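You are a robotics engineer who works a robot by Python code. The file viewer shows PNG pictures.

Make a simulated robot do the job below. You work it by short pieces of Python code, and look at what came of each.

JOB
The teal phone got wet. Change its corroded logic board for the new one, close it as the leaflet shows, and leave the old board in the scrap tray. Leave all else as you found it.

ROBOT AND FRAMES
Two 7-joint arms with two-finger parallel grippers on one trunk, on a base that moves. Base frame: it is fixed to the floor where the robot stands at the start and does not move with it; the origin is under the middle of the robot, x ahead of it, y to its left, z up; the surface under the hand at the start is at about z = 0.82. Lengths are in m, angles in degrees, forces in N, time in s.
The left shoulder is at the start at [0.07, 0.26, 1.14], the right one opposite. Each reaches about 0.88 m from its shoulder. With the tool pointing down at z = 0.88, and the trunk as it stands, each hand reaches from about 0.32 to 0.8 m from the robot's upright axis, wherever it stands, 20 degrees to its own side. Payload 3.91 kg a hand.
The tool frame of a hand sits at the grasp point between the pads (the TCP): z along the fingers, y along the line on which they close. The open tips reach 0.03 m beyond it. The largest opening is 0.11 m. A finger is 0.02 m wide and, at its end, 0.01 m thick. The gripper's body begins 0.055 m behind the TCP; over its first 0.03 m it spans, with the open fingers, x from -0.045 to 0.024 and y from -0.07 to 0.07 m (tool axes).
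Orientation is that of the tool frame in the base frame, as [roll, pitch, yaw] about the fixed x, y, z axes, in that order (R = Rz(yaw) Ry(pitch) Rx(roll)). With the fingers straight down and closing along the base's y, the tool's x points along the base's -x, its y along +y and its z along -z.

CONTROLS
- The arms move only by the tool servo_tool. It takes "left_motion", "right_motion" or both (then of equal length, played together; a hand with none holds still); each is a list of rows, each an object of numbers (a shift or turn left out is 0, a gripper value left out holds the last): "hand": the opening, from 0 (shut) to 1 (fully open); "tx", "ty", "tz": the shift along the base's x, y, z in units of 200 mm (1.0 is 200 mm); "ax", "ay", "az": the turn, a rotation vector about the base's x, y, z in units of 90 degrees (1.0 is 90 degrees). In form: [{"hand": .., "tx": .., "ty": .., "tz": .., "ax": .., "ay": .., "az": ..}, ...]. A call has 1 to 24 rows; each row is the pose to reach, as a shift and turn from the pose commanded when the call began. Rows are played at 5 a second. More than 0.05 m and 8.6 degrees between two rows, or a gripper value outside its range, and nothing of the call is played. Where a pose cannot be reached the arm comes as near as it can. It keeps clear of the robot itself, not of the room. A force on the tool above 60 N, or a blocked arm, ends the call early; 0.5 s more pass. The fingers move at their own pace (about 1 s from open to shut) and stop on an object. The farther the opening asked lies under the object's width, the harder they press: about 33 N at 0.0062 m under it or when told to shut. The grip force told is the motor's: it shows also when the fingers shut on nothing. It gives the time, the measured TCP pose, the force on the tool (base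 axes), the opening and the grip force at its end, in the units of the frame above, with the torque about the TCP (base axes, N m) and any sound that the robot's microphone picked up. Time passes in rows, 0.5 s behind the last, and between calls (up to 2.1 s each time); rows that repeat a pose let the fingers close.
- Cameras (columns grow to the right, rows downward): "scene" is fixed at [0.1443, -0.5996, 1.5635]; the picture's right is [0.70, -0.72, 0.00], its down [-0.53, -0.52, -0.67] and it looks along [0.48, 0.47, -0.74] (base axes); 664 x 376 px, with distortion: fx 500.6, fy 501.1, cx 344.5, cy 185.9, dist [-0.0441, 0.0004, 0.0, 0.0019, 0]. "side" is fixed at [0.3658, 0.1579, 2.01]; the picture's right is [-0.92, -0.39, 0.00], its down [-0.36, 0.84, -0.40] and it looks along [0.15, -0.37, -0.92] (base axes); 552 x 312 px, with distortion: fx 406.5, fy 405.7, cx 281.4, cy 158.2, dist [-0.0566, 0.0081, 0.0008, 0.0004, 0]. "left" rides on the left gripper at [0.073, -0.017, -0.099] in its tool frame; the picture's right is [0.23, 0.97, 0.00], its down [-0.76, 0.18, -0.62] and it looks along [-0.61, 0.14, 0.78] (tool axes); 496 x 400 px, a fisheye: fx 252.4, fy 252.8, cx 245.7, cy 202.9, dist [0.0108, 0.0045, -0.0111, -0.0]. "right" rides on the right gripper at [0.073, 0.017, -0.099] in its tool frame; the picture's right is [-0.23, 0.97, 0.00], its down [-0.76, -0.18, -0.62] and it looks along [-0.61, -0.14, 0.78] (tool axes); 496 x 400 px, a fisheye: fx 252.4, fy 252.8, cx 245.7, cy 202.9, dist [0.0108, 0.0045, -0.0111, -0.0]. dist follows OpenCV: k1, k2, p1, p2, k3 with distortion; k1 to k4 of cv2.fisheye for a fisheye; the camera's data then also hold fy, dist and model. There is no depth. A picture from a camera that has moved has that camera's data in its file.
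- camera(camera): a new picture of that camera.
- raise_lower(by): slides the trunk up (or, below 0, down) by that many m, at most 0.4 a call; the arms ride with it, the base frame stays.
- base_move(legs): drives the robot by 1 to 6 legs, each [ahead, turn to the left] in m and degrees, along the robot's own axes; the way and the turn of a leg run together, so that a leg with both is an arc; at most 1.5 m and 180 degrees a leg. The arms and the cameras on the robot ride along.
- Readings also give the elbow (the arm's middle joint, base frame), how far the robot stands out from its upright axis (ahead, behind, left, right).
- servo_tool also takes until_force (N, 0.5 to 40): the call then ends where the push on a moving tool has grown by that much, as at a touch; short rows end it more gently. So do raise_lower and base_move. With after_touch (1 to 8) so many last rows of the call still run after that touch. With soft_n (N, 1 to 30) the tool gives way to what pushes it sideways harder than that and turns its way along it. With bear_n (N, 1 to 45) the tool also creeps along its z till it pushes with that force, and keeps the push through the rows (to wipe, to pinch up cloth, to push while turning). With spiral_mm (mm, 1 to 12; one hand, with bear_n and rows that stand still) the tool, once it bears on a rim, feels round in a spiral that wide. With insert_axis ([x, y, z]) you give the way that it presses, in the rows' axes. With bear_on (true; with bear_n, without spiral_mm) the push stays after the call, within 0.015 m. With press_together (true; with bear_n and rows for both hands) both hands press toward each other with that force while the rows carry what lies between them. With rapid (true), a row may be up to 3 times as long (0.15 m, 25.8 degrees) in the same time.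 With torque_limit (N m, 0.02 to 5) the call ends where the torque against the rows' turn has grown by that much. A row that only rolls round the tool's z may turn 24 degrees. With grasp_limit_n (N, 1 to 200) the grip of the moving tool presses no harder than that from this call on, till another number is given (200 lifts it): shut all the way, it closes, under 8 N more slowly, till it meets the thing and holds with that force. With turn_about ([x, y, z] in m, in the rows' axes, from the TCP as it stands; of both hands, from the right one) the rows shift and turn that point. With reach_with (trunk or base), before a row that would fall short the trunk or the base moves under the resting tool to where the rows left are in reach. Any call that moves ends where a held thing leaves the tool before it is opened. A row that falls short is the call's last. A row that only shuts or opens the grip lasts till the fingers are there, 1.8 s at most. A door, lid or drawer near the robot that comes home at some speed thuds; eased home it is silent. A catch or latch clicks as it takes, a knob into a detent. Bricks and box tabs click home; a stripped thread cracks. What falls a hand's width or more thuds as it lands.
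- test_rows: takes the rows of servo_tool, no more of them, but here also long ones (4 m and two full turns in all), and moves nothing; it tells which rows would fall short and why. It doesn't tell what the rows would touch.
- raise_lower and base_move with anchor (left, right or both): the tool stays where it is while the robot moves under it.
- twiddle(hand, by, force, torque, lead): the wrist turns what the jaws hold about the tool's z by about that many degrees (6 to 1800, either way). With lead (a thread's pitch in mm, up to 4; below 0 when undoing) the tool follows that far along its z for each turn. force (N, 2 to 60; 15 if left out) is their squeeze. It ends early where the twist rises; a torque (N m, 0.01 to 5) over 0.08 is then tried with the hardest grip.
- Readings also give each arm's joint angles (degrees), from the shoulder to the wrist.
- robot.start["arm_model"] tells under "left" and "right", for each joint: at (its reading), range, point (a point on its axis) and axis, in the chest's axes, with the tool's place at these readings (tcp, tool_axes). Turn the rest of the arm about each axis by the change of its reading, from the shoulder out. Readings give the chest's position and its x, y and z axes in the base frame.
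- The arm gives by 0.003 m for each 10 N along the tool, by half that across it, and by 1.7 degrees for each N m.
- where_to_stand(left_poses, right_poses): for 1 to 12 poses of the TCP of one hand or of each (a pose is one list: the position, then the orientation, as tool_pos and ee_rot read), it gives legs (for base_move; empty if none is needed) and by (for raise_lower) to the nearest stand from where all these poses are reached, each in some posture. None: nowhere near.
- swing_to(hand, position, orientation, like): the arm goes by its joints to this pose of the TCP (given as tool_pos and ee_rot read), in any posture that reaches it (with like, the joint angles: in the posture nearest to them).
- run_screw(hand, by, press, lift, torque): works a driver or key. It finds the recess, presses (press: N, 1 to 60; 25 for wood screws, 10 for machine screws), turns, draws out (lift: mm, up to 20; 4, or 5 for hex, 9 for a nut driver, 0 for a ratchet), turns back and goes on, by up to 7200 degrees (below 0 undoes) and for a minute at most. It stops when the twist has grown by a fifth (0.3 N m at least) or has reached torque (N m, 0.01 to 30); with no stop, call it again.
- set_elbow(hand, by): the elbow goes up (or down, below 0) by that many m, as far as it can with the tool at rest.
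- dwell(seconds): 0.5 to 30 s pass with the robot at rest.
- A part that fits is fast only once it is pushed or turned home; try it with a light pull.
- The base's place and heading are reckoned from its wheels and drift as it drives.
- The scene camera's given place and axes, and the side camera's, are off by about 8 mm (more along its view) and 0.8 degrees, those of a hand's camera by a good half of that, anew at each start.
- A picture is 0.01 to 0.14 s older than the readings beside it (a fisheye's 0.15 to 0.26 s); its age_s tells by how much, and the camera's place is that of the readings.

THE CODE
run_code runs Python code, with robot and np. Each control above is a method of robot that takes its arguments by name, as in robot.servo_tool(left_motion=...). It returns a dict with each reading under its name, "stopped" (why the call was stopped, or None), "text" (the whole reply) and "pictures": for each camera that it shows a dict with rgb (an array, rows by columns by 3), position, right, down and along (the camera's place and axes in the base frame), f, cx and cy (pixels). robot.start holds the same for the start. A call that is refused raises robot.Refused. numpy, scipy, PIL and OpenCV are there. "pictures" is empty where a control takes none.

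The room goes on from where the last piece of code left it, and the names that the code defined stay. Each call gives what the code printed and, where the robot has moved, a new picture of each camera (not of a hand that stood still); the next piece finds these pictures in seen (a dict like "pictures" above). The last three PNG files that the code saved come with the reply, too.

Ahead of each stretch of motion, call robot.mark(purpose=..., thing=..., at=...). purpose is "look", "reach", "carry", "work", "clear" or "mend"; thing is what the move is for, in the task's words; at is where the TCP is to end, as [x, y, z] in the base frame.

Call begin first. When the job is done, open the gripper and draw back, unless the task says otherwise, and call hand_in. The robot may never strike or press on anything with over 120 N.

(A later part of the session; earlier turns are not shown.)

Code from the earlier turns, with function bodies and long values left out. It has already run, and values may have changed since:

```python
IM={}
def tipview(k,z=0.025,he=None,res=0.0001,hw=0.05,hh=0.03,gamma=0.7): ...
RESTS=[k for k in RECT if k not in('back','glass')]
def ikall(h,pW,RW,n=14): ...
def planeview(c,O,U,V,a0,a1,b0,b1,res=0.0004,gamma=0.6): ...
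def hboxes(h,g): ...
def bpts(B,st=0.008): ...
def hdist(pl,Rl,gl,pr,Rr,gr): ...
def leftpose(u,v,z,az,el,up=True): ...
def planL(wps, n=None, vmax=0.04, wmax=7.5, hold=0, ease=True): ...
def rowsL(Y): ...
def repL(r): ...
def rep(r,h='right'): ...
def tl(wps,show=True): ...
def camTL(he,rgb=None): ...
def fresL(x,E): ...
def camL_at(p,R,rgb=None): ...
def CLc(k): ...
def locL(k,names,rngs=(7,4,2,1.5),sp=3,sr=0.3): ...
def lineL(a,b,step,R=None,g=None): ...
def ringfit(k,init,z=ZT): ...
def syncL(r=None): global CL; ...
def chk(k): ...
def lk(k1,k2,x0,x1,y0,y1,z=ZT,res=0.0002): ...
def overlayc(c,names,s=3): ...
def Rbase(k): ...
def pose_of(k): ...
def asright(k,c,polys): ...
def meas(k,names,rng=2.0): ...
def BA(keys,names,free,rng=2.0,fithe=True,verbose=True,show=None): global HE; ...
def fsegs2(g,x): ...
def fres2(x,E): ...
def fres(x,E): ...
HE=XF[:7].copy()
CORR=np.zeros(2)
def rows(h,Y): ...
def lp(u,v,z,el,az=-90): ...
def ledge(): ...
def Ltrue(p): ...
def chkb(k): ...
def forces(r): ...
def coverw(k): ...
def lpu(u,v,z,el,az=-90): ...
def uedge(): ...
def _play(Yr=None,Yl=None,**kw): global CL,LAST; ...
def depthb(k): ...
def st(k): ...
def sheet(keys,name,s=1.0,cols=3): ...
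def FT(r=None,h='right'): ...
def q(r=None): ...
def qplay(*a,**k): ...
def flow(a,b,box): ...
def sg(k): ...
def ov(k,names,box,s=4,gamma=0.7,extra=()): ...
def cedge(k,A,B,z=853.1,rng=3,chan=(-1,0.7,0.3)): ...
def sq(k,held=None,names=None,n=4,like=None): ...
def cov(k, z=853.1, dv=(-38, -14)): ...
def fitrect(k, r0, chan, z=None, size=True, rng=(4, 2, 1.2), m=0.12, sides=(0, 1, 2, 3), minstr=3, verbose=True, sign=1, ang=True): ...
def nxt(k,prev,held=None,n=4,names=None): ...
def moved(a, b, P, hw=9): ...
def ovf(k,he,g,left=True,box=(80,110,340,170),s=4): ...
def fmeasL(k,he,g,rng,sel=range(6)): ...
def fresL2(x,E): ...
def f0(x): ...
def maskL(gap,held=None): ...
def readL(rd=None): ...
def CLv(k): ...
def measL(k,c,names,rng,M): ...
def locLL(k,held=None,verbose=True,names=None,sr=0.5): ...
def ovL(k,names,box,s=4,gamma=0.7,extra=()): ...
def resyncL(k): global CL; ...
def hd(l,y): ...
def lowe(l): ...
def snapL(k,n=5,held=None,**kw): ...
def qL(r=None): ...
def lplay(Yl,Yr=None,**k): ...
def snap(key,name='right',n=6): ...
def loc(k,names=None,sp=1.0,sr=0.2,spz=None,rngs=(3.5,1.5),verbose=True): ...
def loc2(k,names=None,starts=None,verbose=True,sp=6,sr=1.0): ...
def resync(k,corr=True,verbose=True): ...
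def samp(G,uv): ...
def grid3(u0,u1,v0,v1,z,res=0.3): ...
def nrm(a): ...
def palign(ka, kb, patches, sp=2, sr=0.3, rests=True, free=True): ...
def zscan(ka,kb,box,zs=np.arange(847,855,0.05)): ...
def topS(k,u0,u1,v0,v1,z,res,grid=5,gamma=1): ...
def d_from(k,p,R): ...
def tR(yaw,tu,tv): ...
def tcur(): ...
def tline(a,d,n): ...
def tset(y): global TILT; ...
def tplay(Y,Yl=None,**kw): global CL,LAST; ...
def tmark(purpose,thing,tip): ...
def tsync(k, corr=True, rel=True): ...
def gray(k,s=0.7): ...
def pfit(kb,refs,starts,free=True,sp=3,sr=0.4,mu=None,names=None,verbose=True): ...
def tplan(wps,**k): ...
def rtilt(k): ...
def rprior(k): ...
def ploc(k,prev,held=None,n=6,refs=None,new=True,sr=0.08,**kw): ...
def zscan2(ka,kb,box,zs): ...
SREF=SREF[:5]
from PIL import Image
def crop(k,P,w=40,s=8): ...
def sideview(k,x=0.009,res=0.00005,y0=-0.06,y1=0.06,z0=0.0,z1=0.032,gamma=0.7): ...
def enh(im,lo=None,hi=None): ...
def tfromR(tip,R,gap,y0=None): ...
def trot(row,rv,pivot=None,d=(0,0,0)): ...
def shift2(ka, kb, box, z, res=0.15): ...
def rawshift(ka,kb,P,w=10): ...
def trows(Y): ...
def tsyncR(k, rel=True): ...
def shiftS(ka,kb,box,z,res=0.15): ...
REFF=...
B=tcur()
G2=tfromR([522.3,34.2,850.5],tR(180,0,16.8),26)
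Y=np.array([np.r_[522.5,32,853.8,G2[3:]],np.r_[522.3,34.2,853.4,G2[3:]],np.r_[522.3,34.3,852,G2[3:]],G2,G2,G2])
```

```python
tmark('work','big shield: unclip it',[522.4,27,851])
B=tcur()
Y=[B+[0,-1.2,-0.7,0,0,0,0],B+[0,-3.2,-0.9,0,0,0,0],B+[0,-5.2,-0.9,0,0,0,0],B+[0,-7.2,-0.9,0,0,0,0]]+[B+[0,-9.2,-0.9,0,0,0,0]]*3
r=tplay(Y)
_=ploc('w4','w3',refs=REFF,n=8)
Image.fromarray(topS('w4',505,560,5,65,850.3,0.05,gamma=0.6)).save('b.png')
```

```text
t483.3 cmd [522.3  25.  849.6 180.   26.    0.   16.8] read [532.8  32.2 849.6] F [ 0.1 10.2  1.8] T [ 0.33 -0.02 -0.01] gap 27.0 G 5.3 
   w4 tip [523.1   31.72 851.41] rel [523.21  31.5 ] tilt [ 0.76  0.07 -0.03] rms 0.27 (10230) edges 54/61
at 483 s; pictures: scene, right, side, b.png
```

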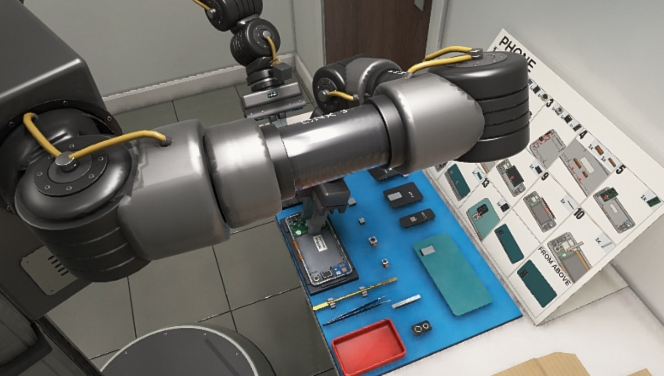

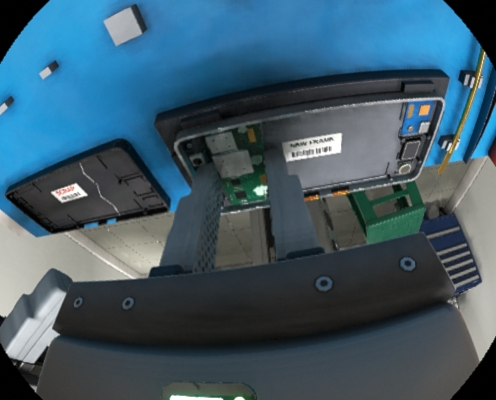

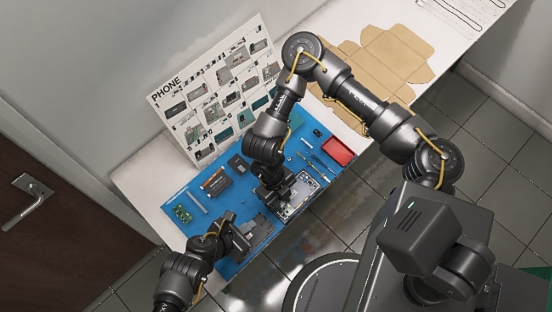

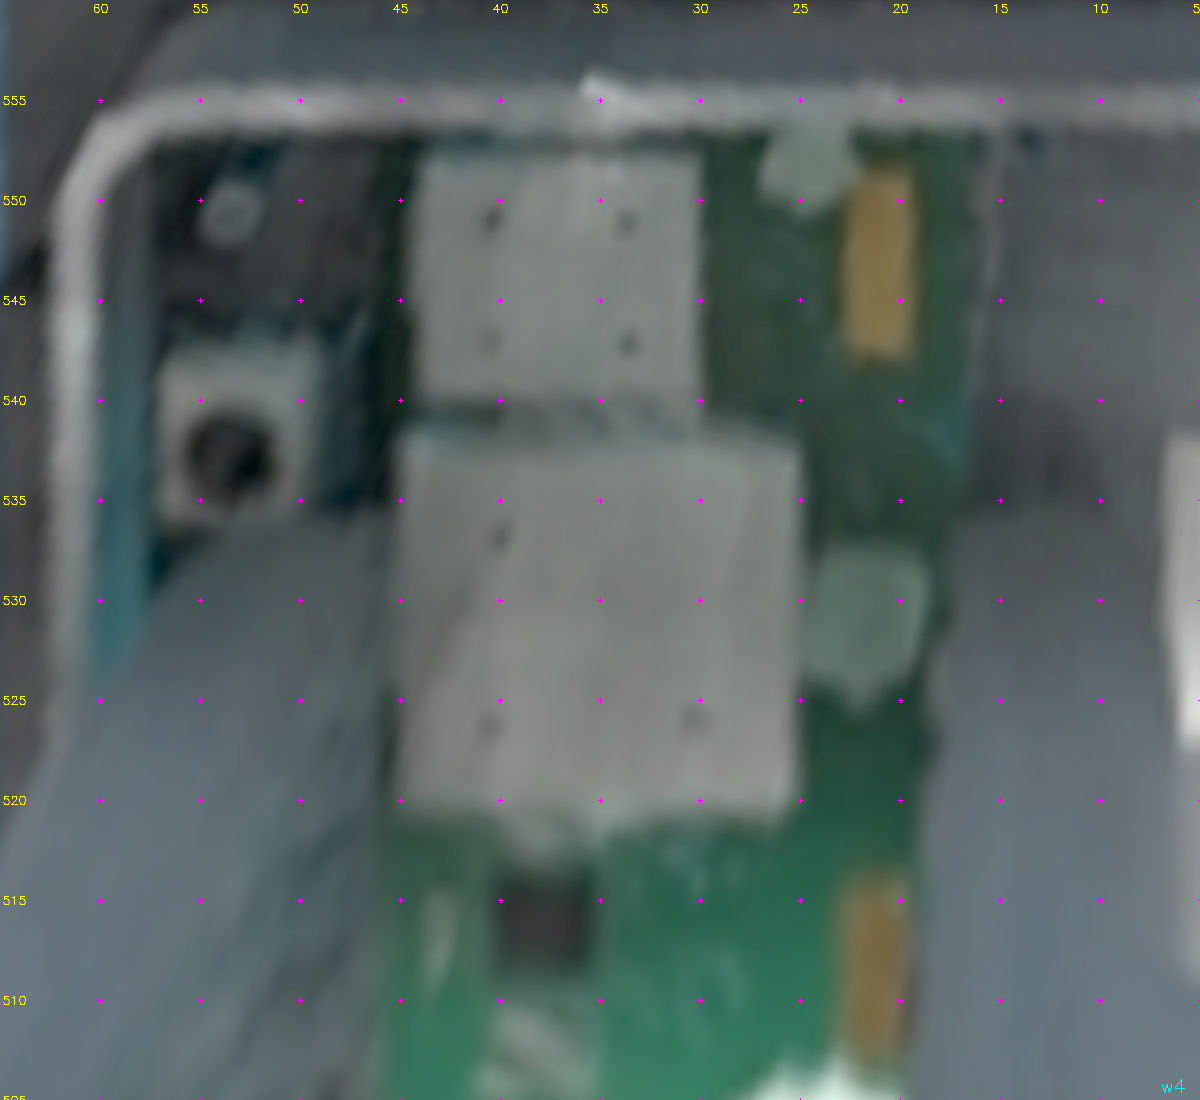

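```python
tmark('reach','big shield: near side, to pry it',[507,33,848])
c=tcur(); c[0]+=0.3; c[1]+=0.3; c[2]+=0.6; tset(c)
Y=tplan([[522.4,32.5,851.5,180,26,0,16.8],[521,33,857,179,26,0,14],[510,33,857,173,0,0,5],[506.5,33,853,170,0,0,0],[506.5,33,850.5,170,0,0,0]],n=9,hold=2)
r=tplay(Y)
_=ploc('w5','w4',refs=REFF,n=8)
Image.fromarray(topS('w5',490,560,5,65,850.3,0.05,gamma=0.6)).save('b.png')
```

```text
t485.6 cmd [506.5  33.  850.5 170.    0.    0.    0. ] read [506.5  34.3 848.8] F [-0.2  0.5  0.1] T [-0.03 -0.01  0.  ] gap 0.0 G 25.5 
   w5 tip [506.63  33.79 849.28] rel [506.12  33.38] tilt [-0.02  0.06  0.15] rms 0.57 (10365) edges 53/62
at 486 s; pictures: scene, right, side, b.png
```

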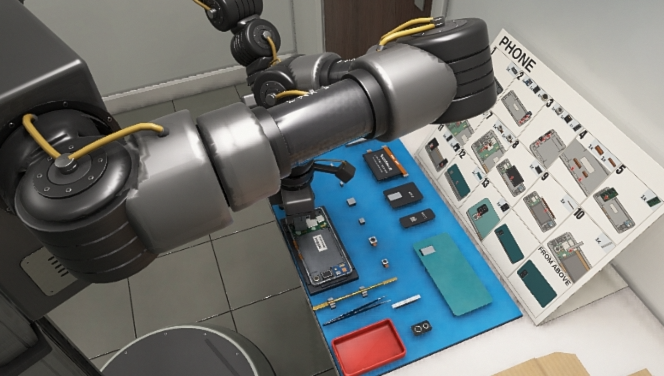

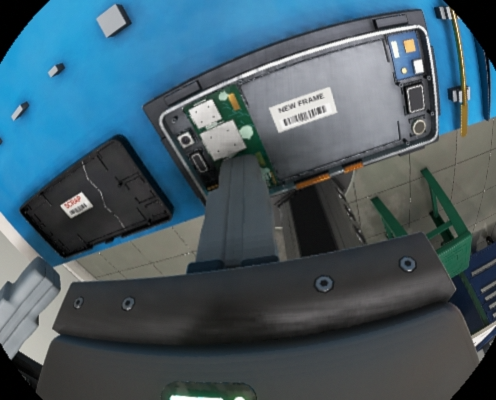

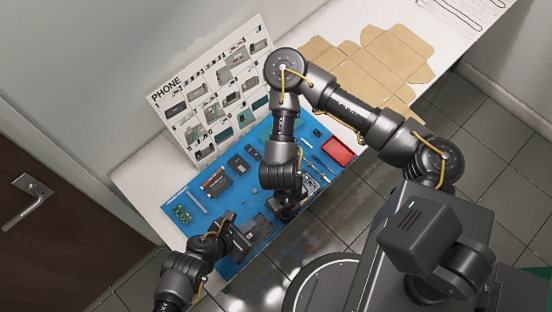

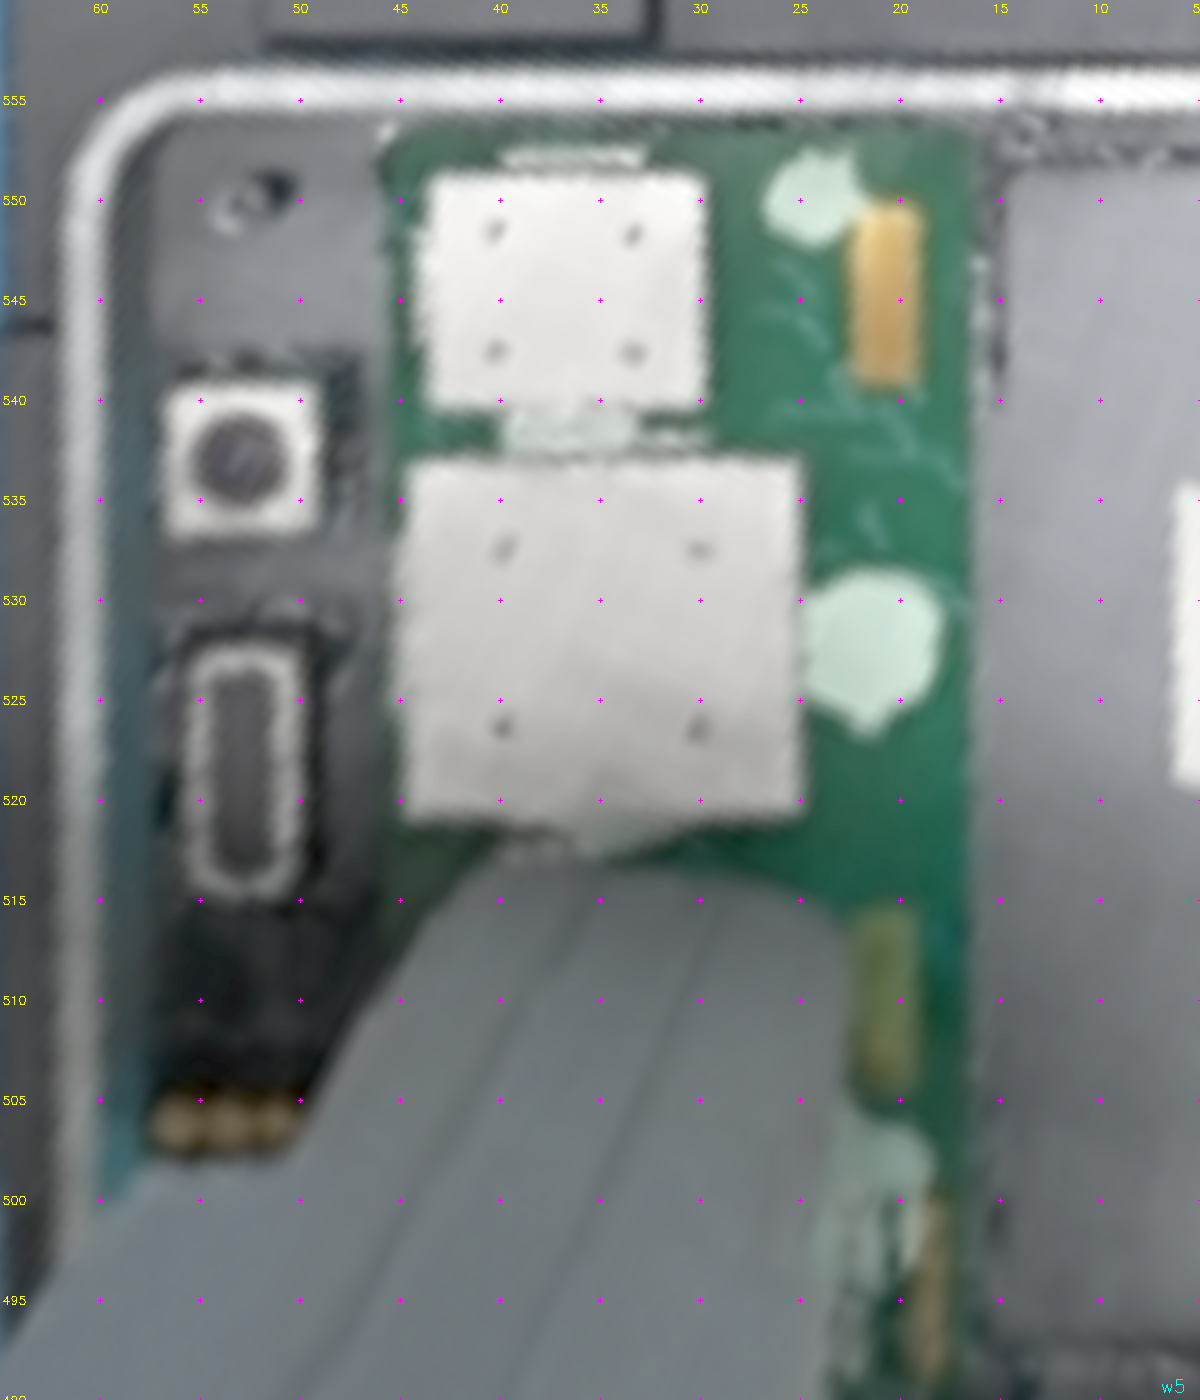

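```python
ks=['u11','v0','v3','w0','w4']
ims=[enh(topS(k,486,556,22,48,848.2 if k!='u11' else 847.9,0.068,gamma=0.8),20,200) for k in ks]
Image.fromarray(np.hstack(ims)).save('a.png')
ims=[enh(topS(k,675,752,248,290,842.4,0.07,gamma=0.8),20,200) for k in ['v21','v22','v23']]
Image.fromarray(np.hstack(ims)).save('b.png')
```

```text
at 486 s; pictures: a.png, b.png
```

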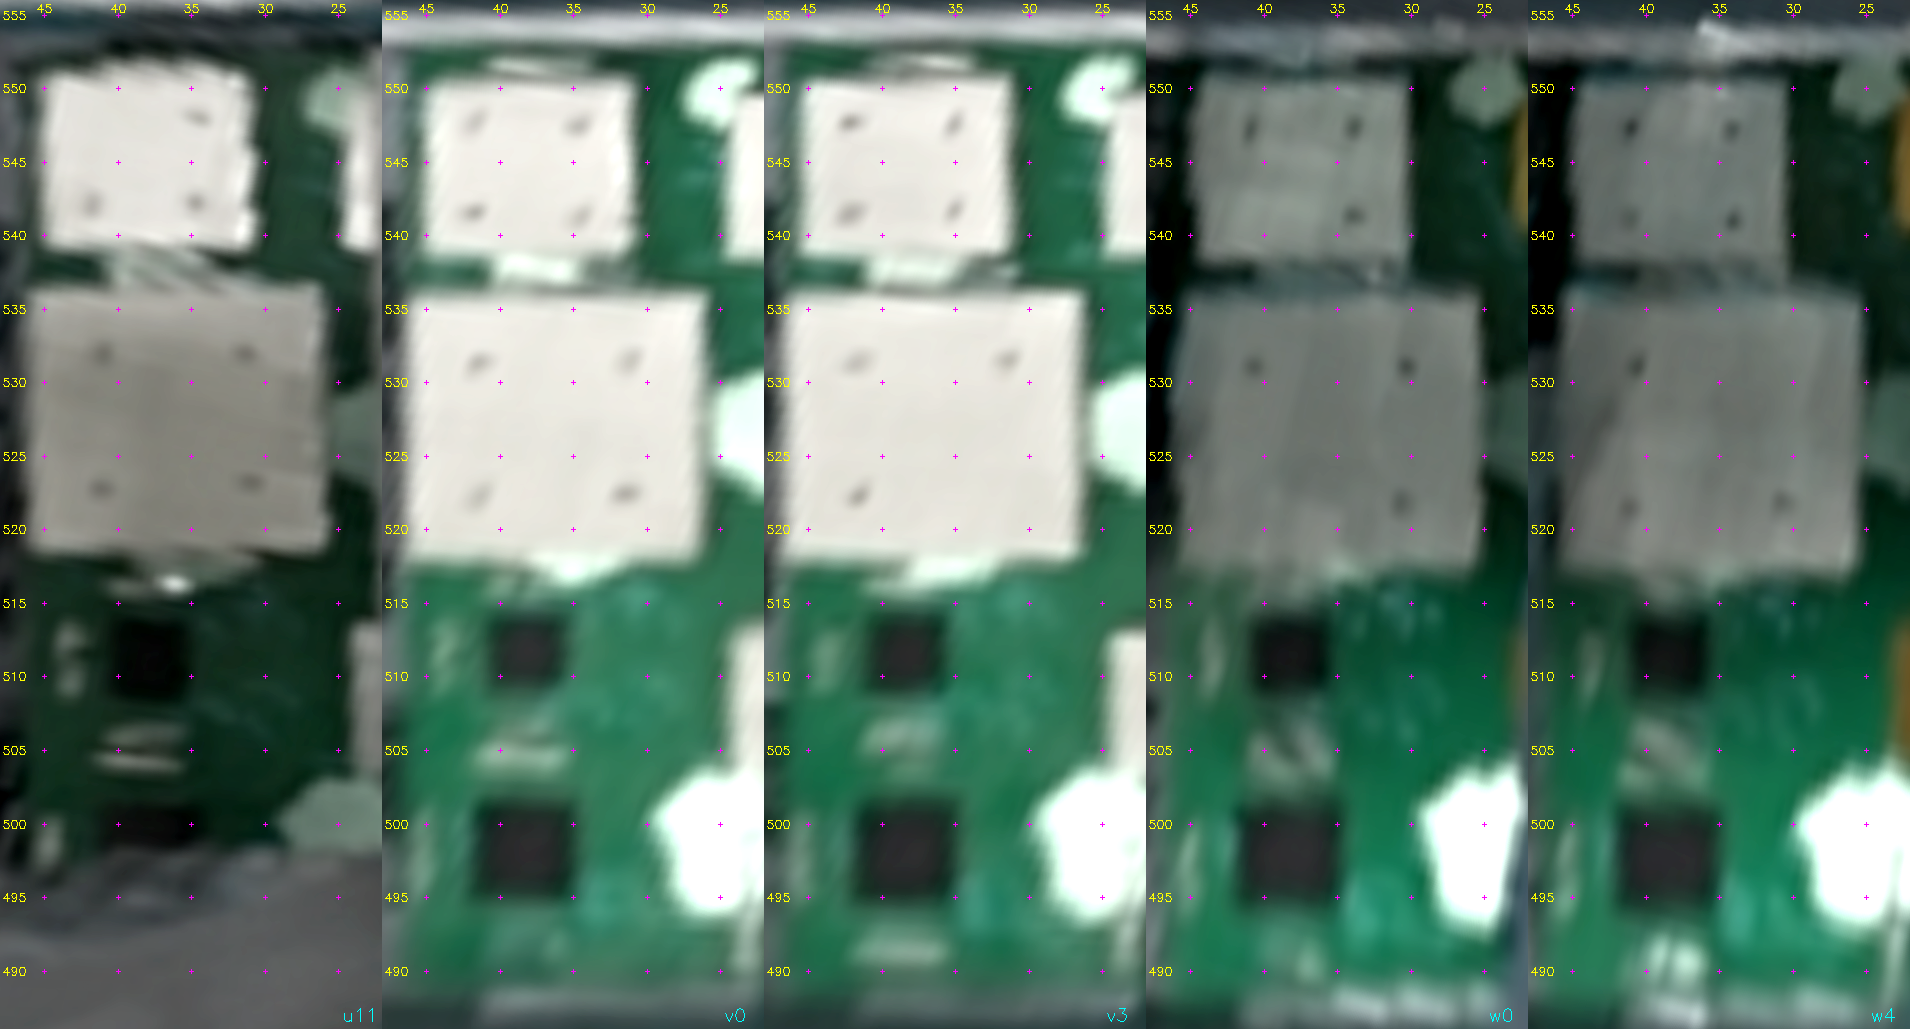

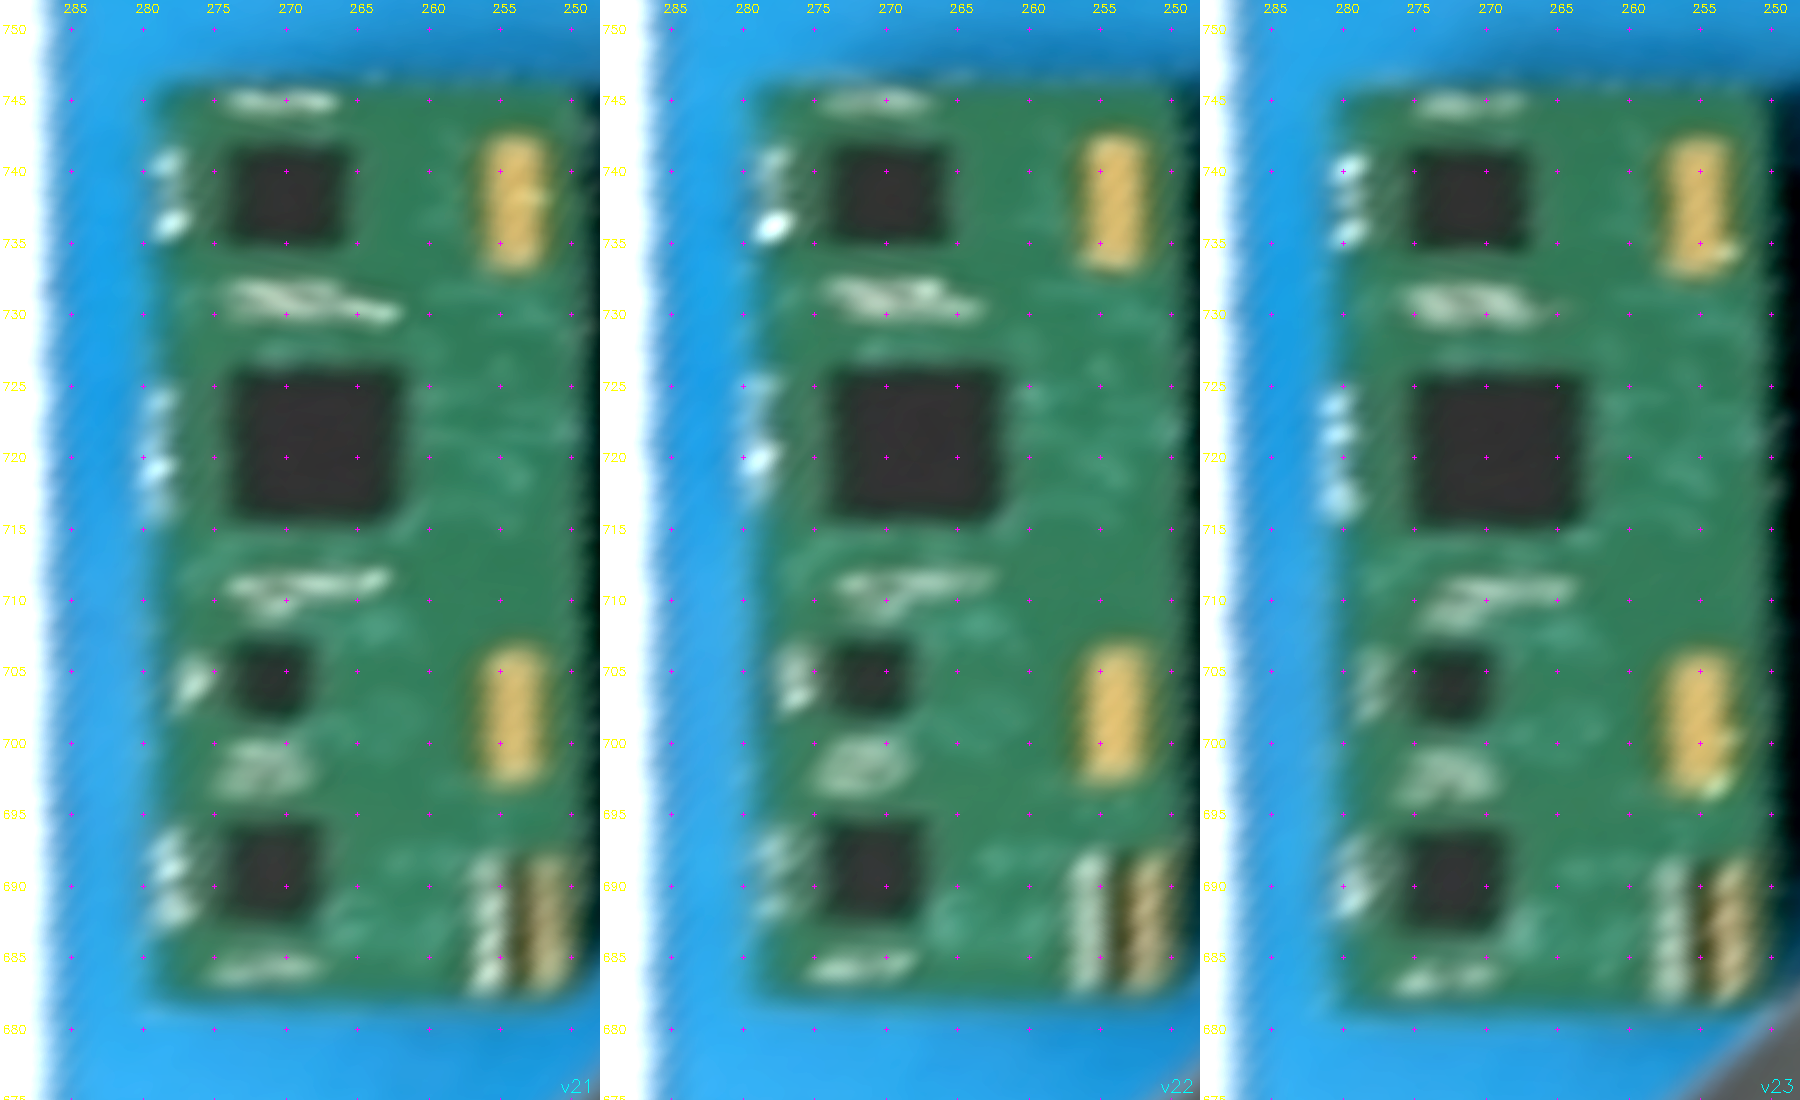

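```python
tmark('work','big shield: pry it up',[510,33,849])
B=tcur()
Y=[B+[0.8,0,-1.2,0,0,0,0],B+[2.2,0,-2.3,0,0,0,0],B+[4.0,0,-2.6,0,0,0,0],B+[5.8,0,-2.6,0,0,0,0]]+[B+[7.4,0,-2.6,0,0,0,0]]*3
r=tplay(Y)
REFG=[('w5',(520,537,-28,6,846.4)),('w5',(540,552,28,45,850.4)),('w5',(529,553,-84,-66,848.2)),('w5',(507,523,-82,-69,850.1)),('w5',(491,501,-82,-71,850.3)),('w5',(541,552,17,27,848.3)),('w5',(532,542,47,58,849.9))]
_=ploc('w6','w5',refs=REFG,n=8)
Image.fromarray(topS('w6',490,560,5,65,850.3,0.05,gamma=0.6)).save('b.png')
```

```text
t487.1 cmd [513.9  33.  847.9 170.    0.    0.    0. ] read [508.2  34.3 848.3] F [-7.8 -0.   5.6] T [0.03 0.22 0.07] gap 0.0 G 25.4 
   w6 tip [509.29  33.53 848.65] rel [508.64  33.32] tilt [0.1  0.47 0.37] rms 0.16 (11065) edges 56/62
at 487 s; pictures: scene, side, b.png
```

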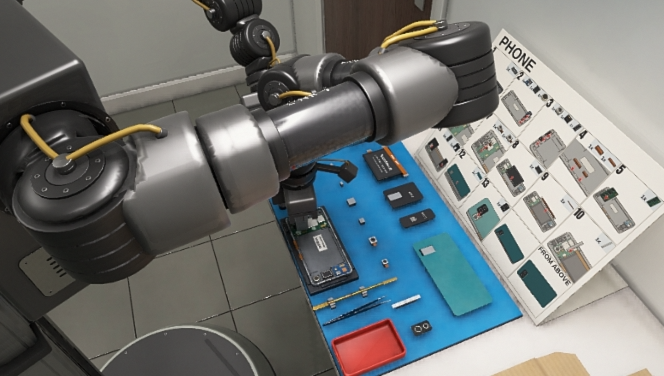

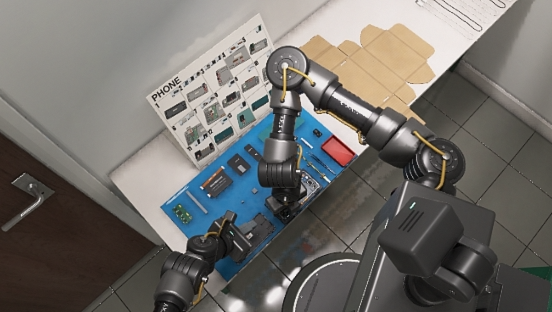

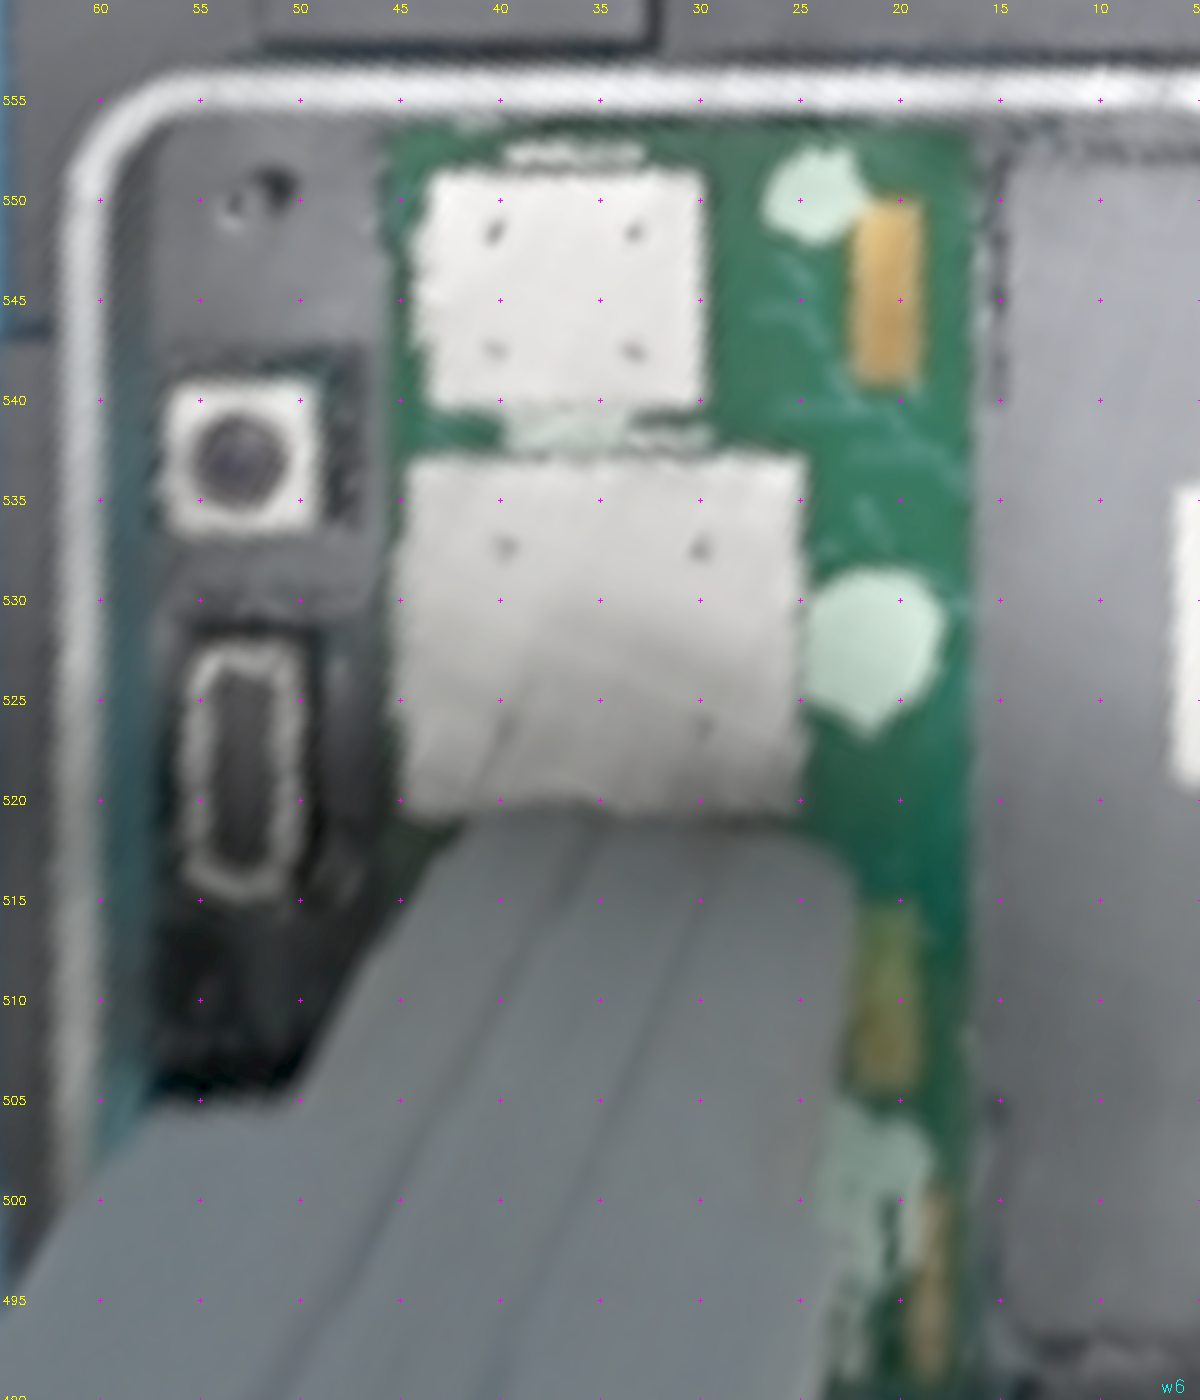

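```python
B=tcur()
Y=[B+[0.3,0,0.3,0,0,0,-1.2],B+[0.5,0,0.6,0,0,0,-2.4],B+[0.5,0,0.9,0,0,0,-3.6]]+[B+[0.5,0,1.1,0,0,0,-4.5]]*3
r=tplay(Y)
_=ploc('w7','w6',refs=REFG,n=8)
Image.fromarray(topS('w7',490,560,5,65,850.3,0.05,gamma=0.6)).save('b.png')
```

```text
t488.4 cmd [514.4  33.  849.  170.    0.    0.   -4.5] read [507.3  34.6 848.5] F [-8.1 -0.1  0.9] T [0.03 0.23 0.03] gap 0.0 G 25.7 HEARD pop
   w7 tip [510.    33.43 849.29] rel [509.37  33.26] tilt [ 0.01  0.51 -0.04] rms 0.18 (11065) edges 54/58
at 488 s; pictures: scene, right, side, b.png
```

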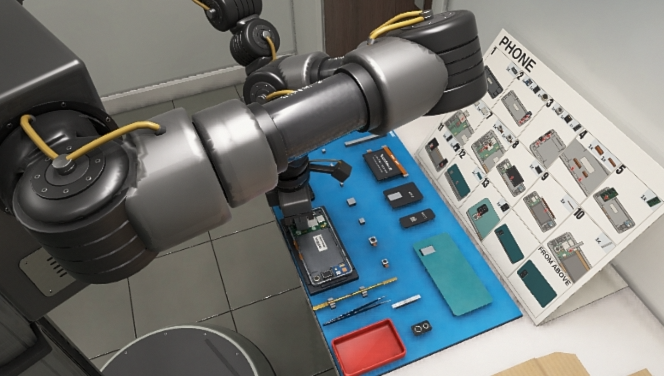

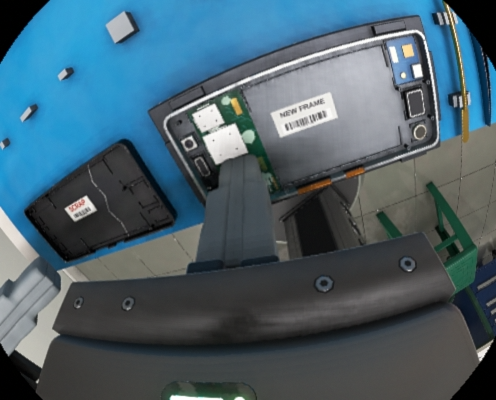

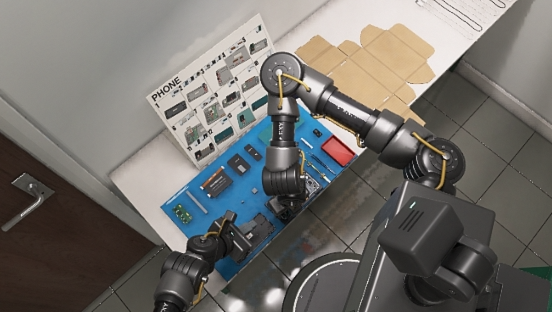

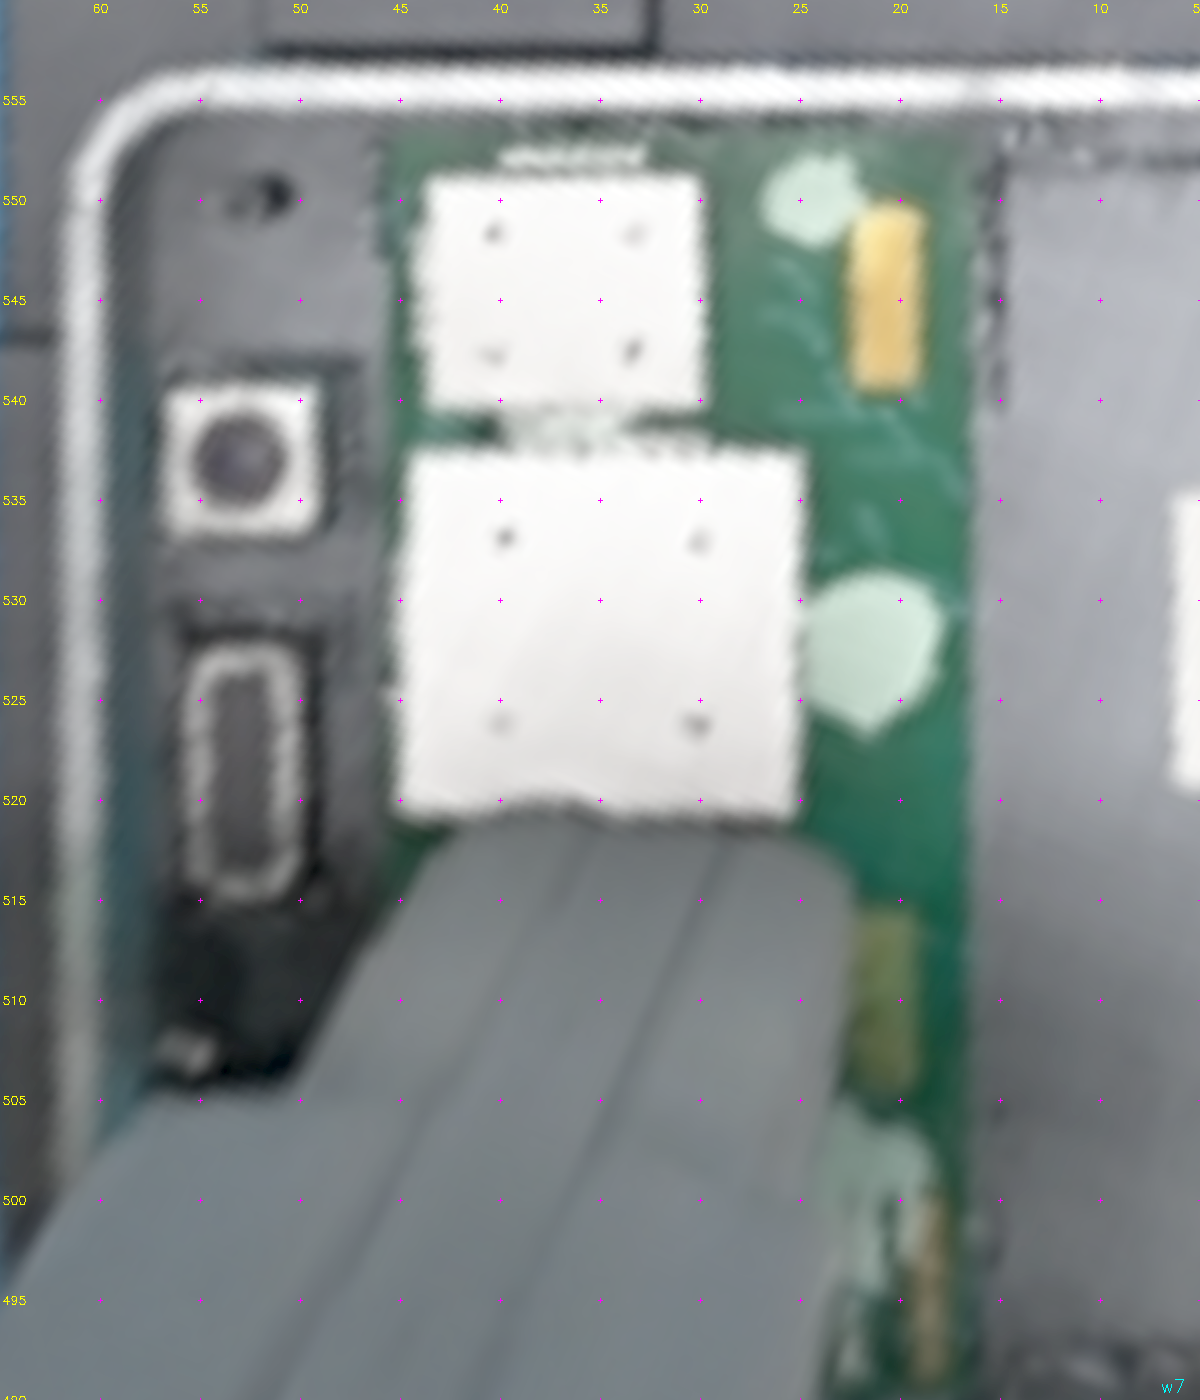

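```python
tmark('reach','big shield',[522.5,32.6,851])
Y=tplan([[508.5,33,850.0,170,0,0,-4.5],[506.5,33,853,170.5,0,0,-3],[512,33,858.5,175,18,0,7],[522.2,32.7,856.5,180,28,0,16],[522.4,32.7,854.6,180,28,0,16.8]],n=10,hold=2)
r=tplay(Y)
_=ploc('w8','w7',refs=REFF,n=8)
Image.fromarray(topS('w8',505,560,5,65,850.3,0.05,gamma=0.6)).save('b.png')
```

```text
t490.9 cmd [522.4  32.7 854.6 180.   28.    0.   16.8] read [530.3  33.5 851.9] F [0.1 0.5 0.4] T [-0.02  0.    0.  ] gap 28.2 G 0.1 
   w8 tip [522.19  33.46 854.06] rel [521.84  33.25] tilt [ 0.22 -0.09  0.15] rms 0.24 (10340) edges 53/59
at 491 s; pictures: scene, right, side, b.png
```

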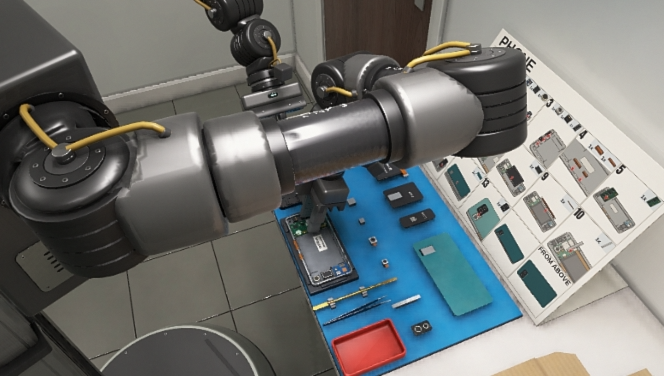

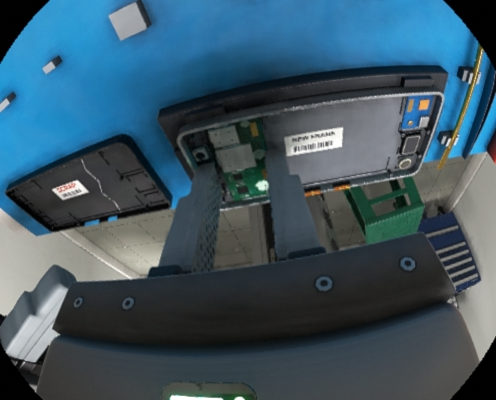

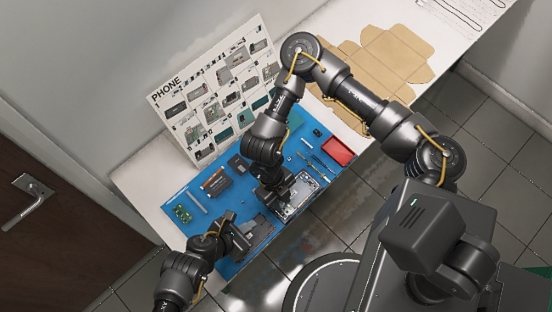

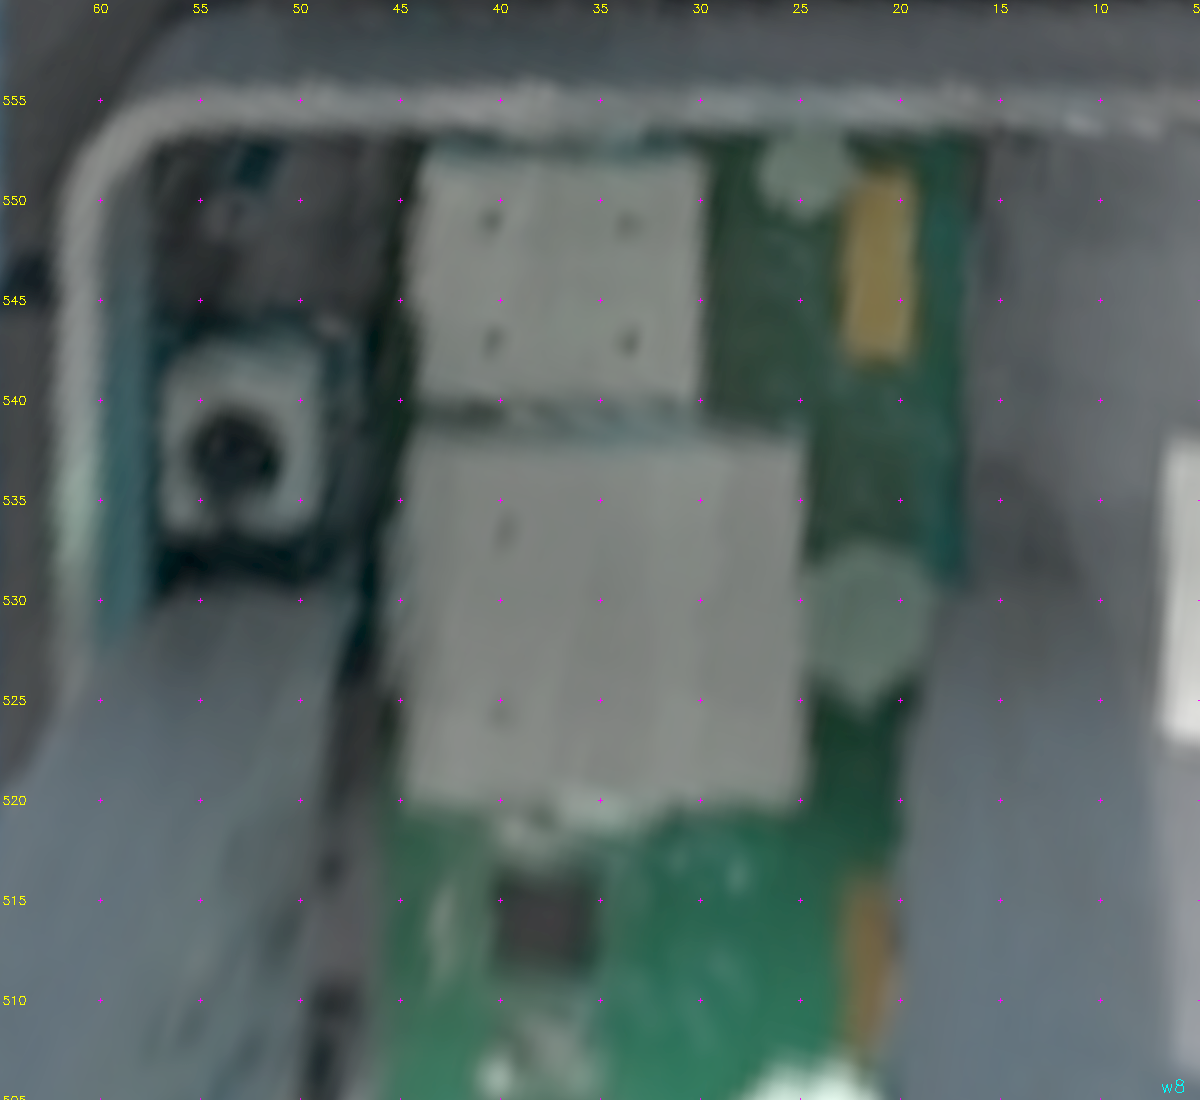

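```python
B=tcur(); T=B+[0.6,-0.6,-2.5,0,0,0,0]; T2=T+[0,-1.0,0,0,0,0,0]; T2[4]=17.8
T1=T.copy(); T1[4]=23
Y=[(B+T)/2,T,T,T1+[0,-0.3,0,0,0,0,0],T2,T2+[0,-0.2,0,0,0,0,0]]
r=tplay(Y,grasp_limit_n=8)
_=ploc('w9','w8',refs=REFF,n=8)
Image.fromarray(topS('w9',505,560,5,65,850.3,0.05,gamma=0.6)).save('b.png')
```

```text
t492.8 cmd [523.   30.9 852.1 180.   17.8   0.   16.8] read [531.2  31.3 849.6] F [-0.7 -1.1  0.7] T [ 0.    0.02 -0.01] gap 19.3 G 8.4 
   w9 tip [522.8   31.27 851.47] rel [522.44  30.98] tilt [0.21 0.1  0.12] rms 0.25 (10365) edges 52/59
at 493 s; pictures: scene, right, side, b.png
```

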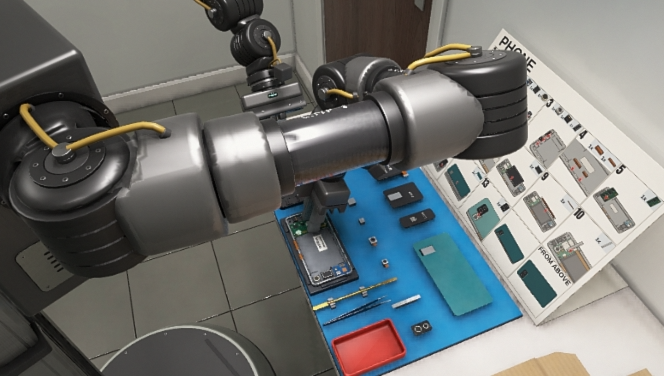

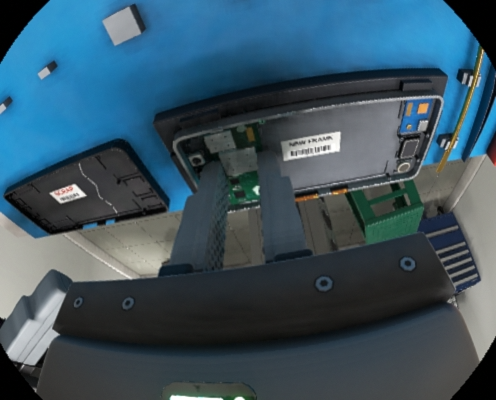

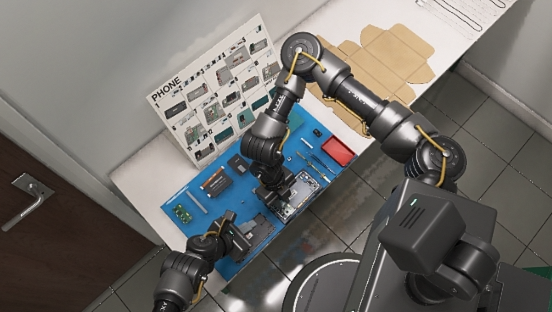

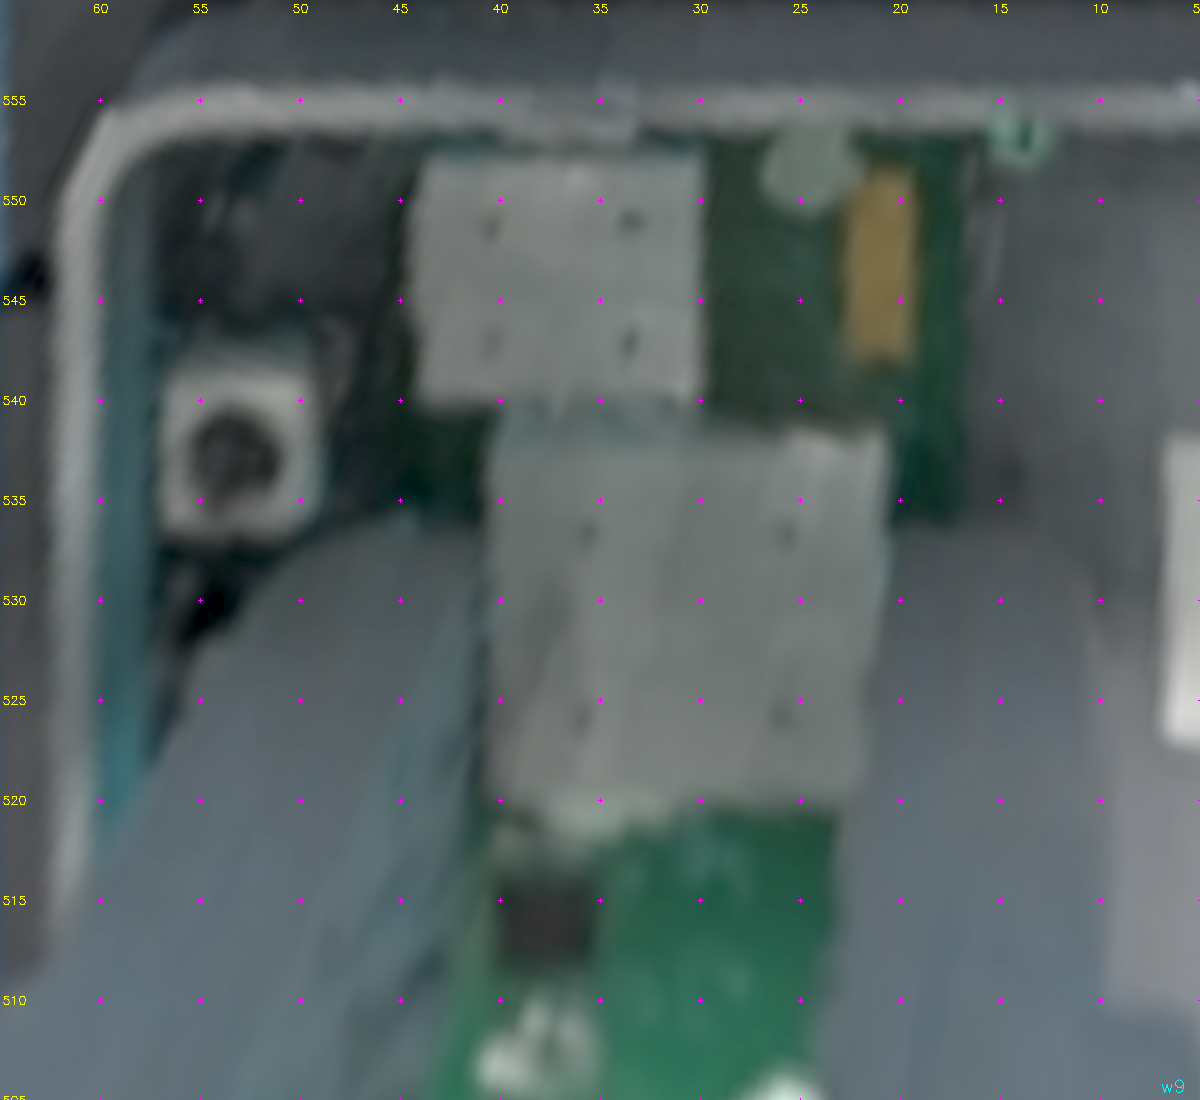

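```python
tmark('carry','big shield',[610.3,60.4,844.5])
HSB=(-0.012,0.018,-0.012,0.012)
Y=tplan([[523,30.9,857],[535,34,865],[595,56,862],[610.6,60.3,853],[610.6,60.3,849]],n=11,hold=2)
r=tplay(Y)
_=ploc('w10','w9',refs=[x for x in SREF],n=6,held=HSB,names=[n for n in RESTS if n!='s4'])
Image.fromarray(IM['w10']['rgb']).resize((1488,1200),Image.LANCZOS).save('a.png')
Image.fromarray(np.hstack([tipview(k,z=0.024,he=HE,hw=0.025,hh=0.025,res=0.00006) for k in ('w9','w10')])).save('b.png')
```

```text
t495.5 cmd [610.6  60.3 849.  180.   17.8   0.   16.8] read [618.7  60.9 845. ] F [-0.2  0.1 -0.1] T [-0.   -0.02 -0.01] gap 19.3 G 8.6 
   w10 tip [609.15  61.09 847.1 ] rel [609.15  61.09] tilt [ 0.08 -0.55  0.11] rms 0.67 (784) edges 42/53
at 496 s; pictures: scene, right, side, a.png, b.png
```

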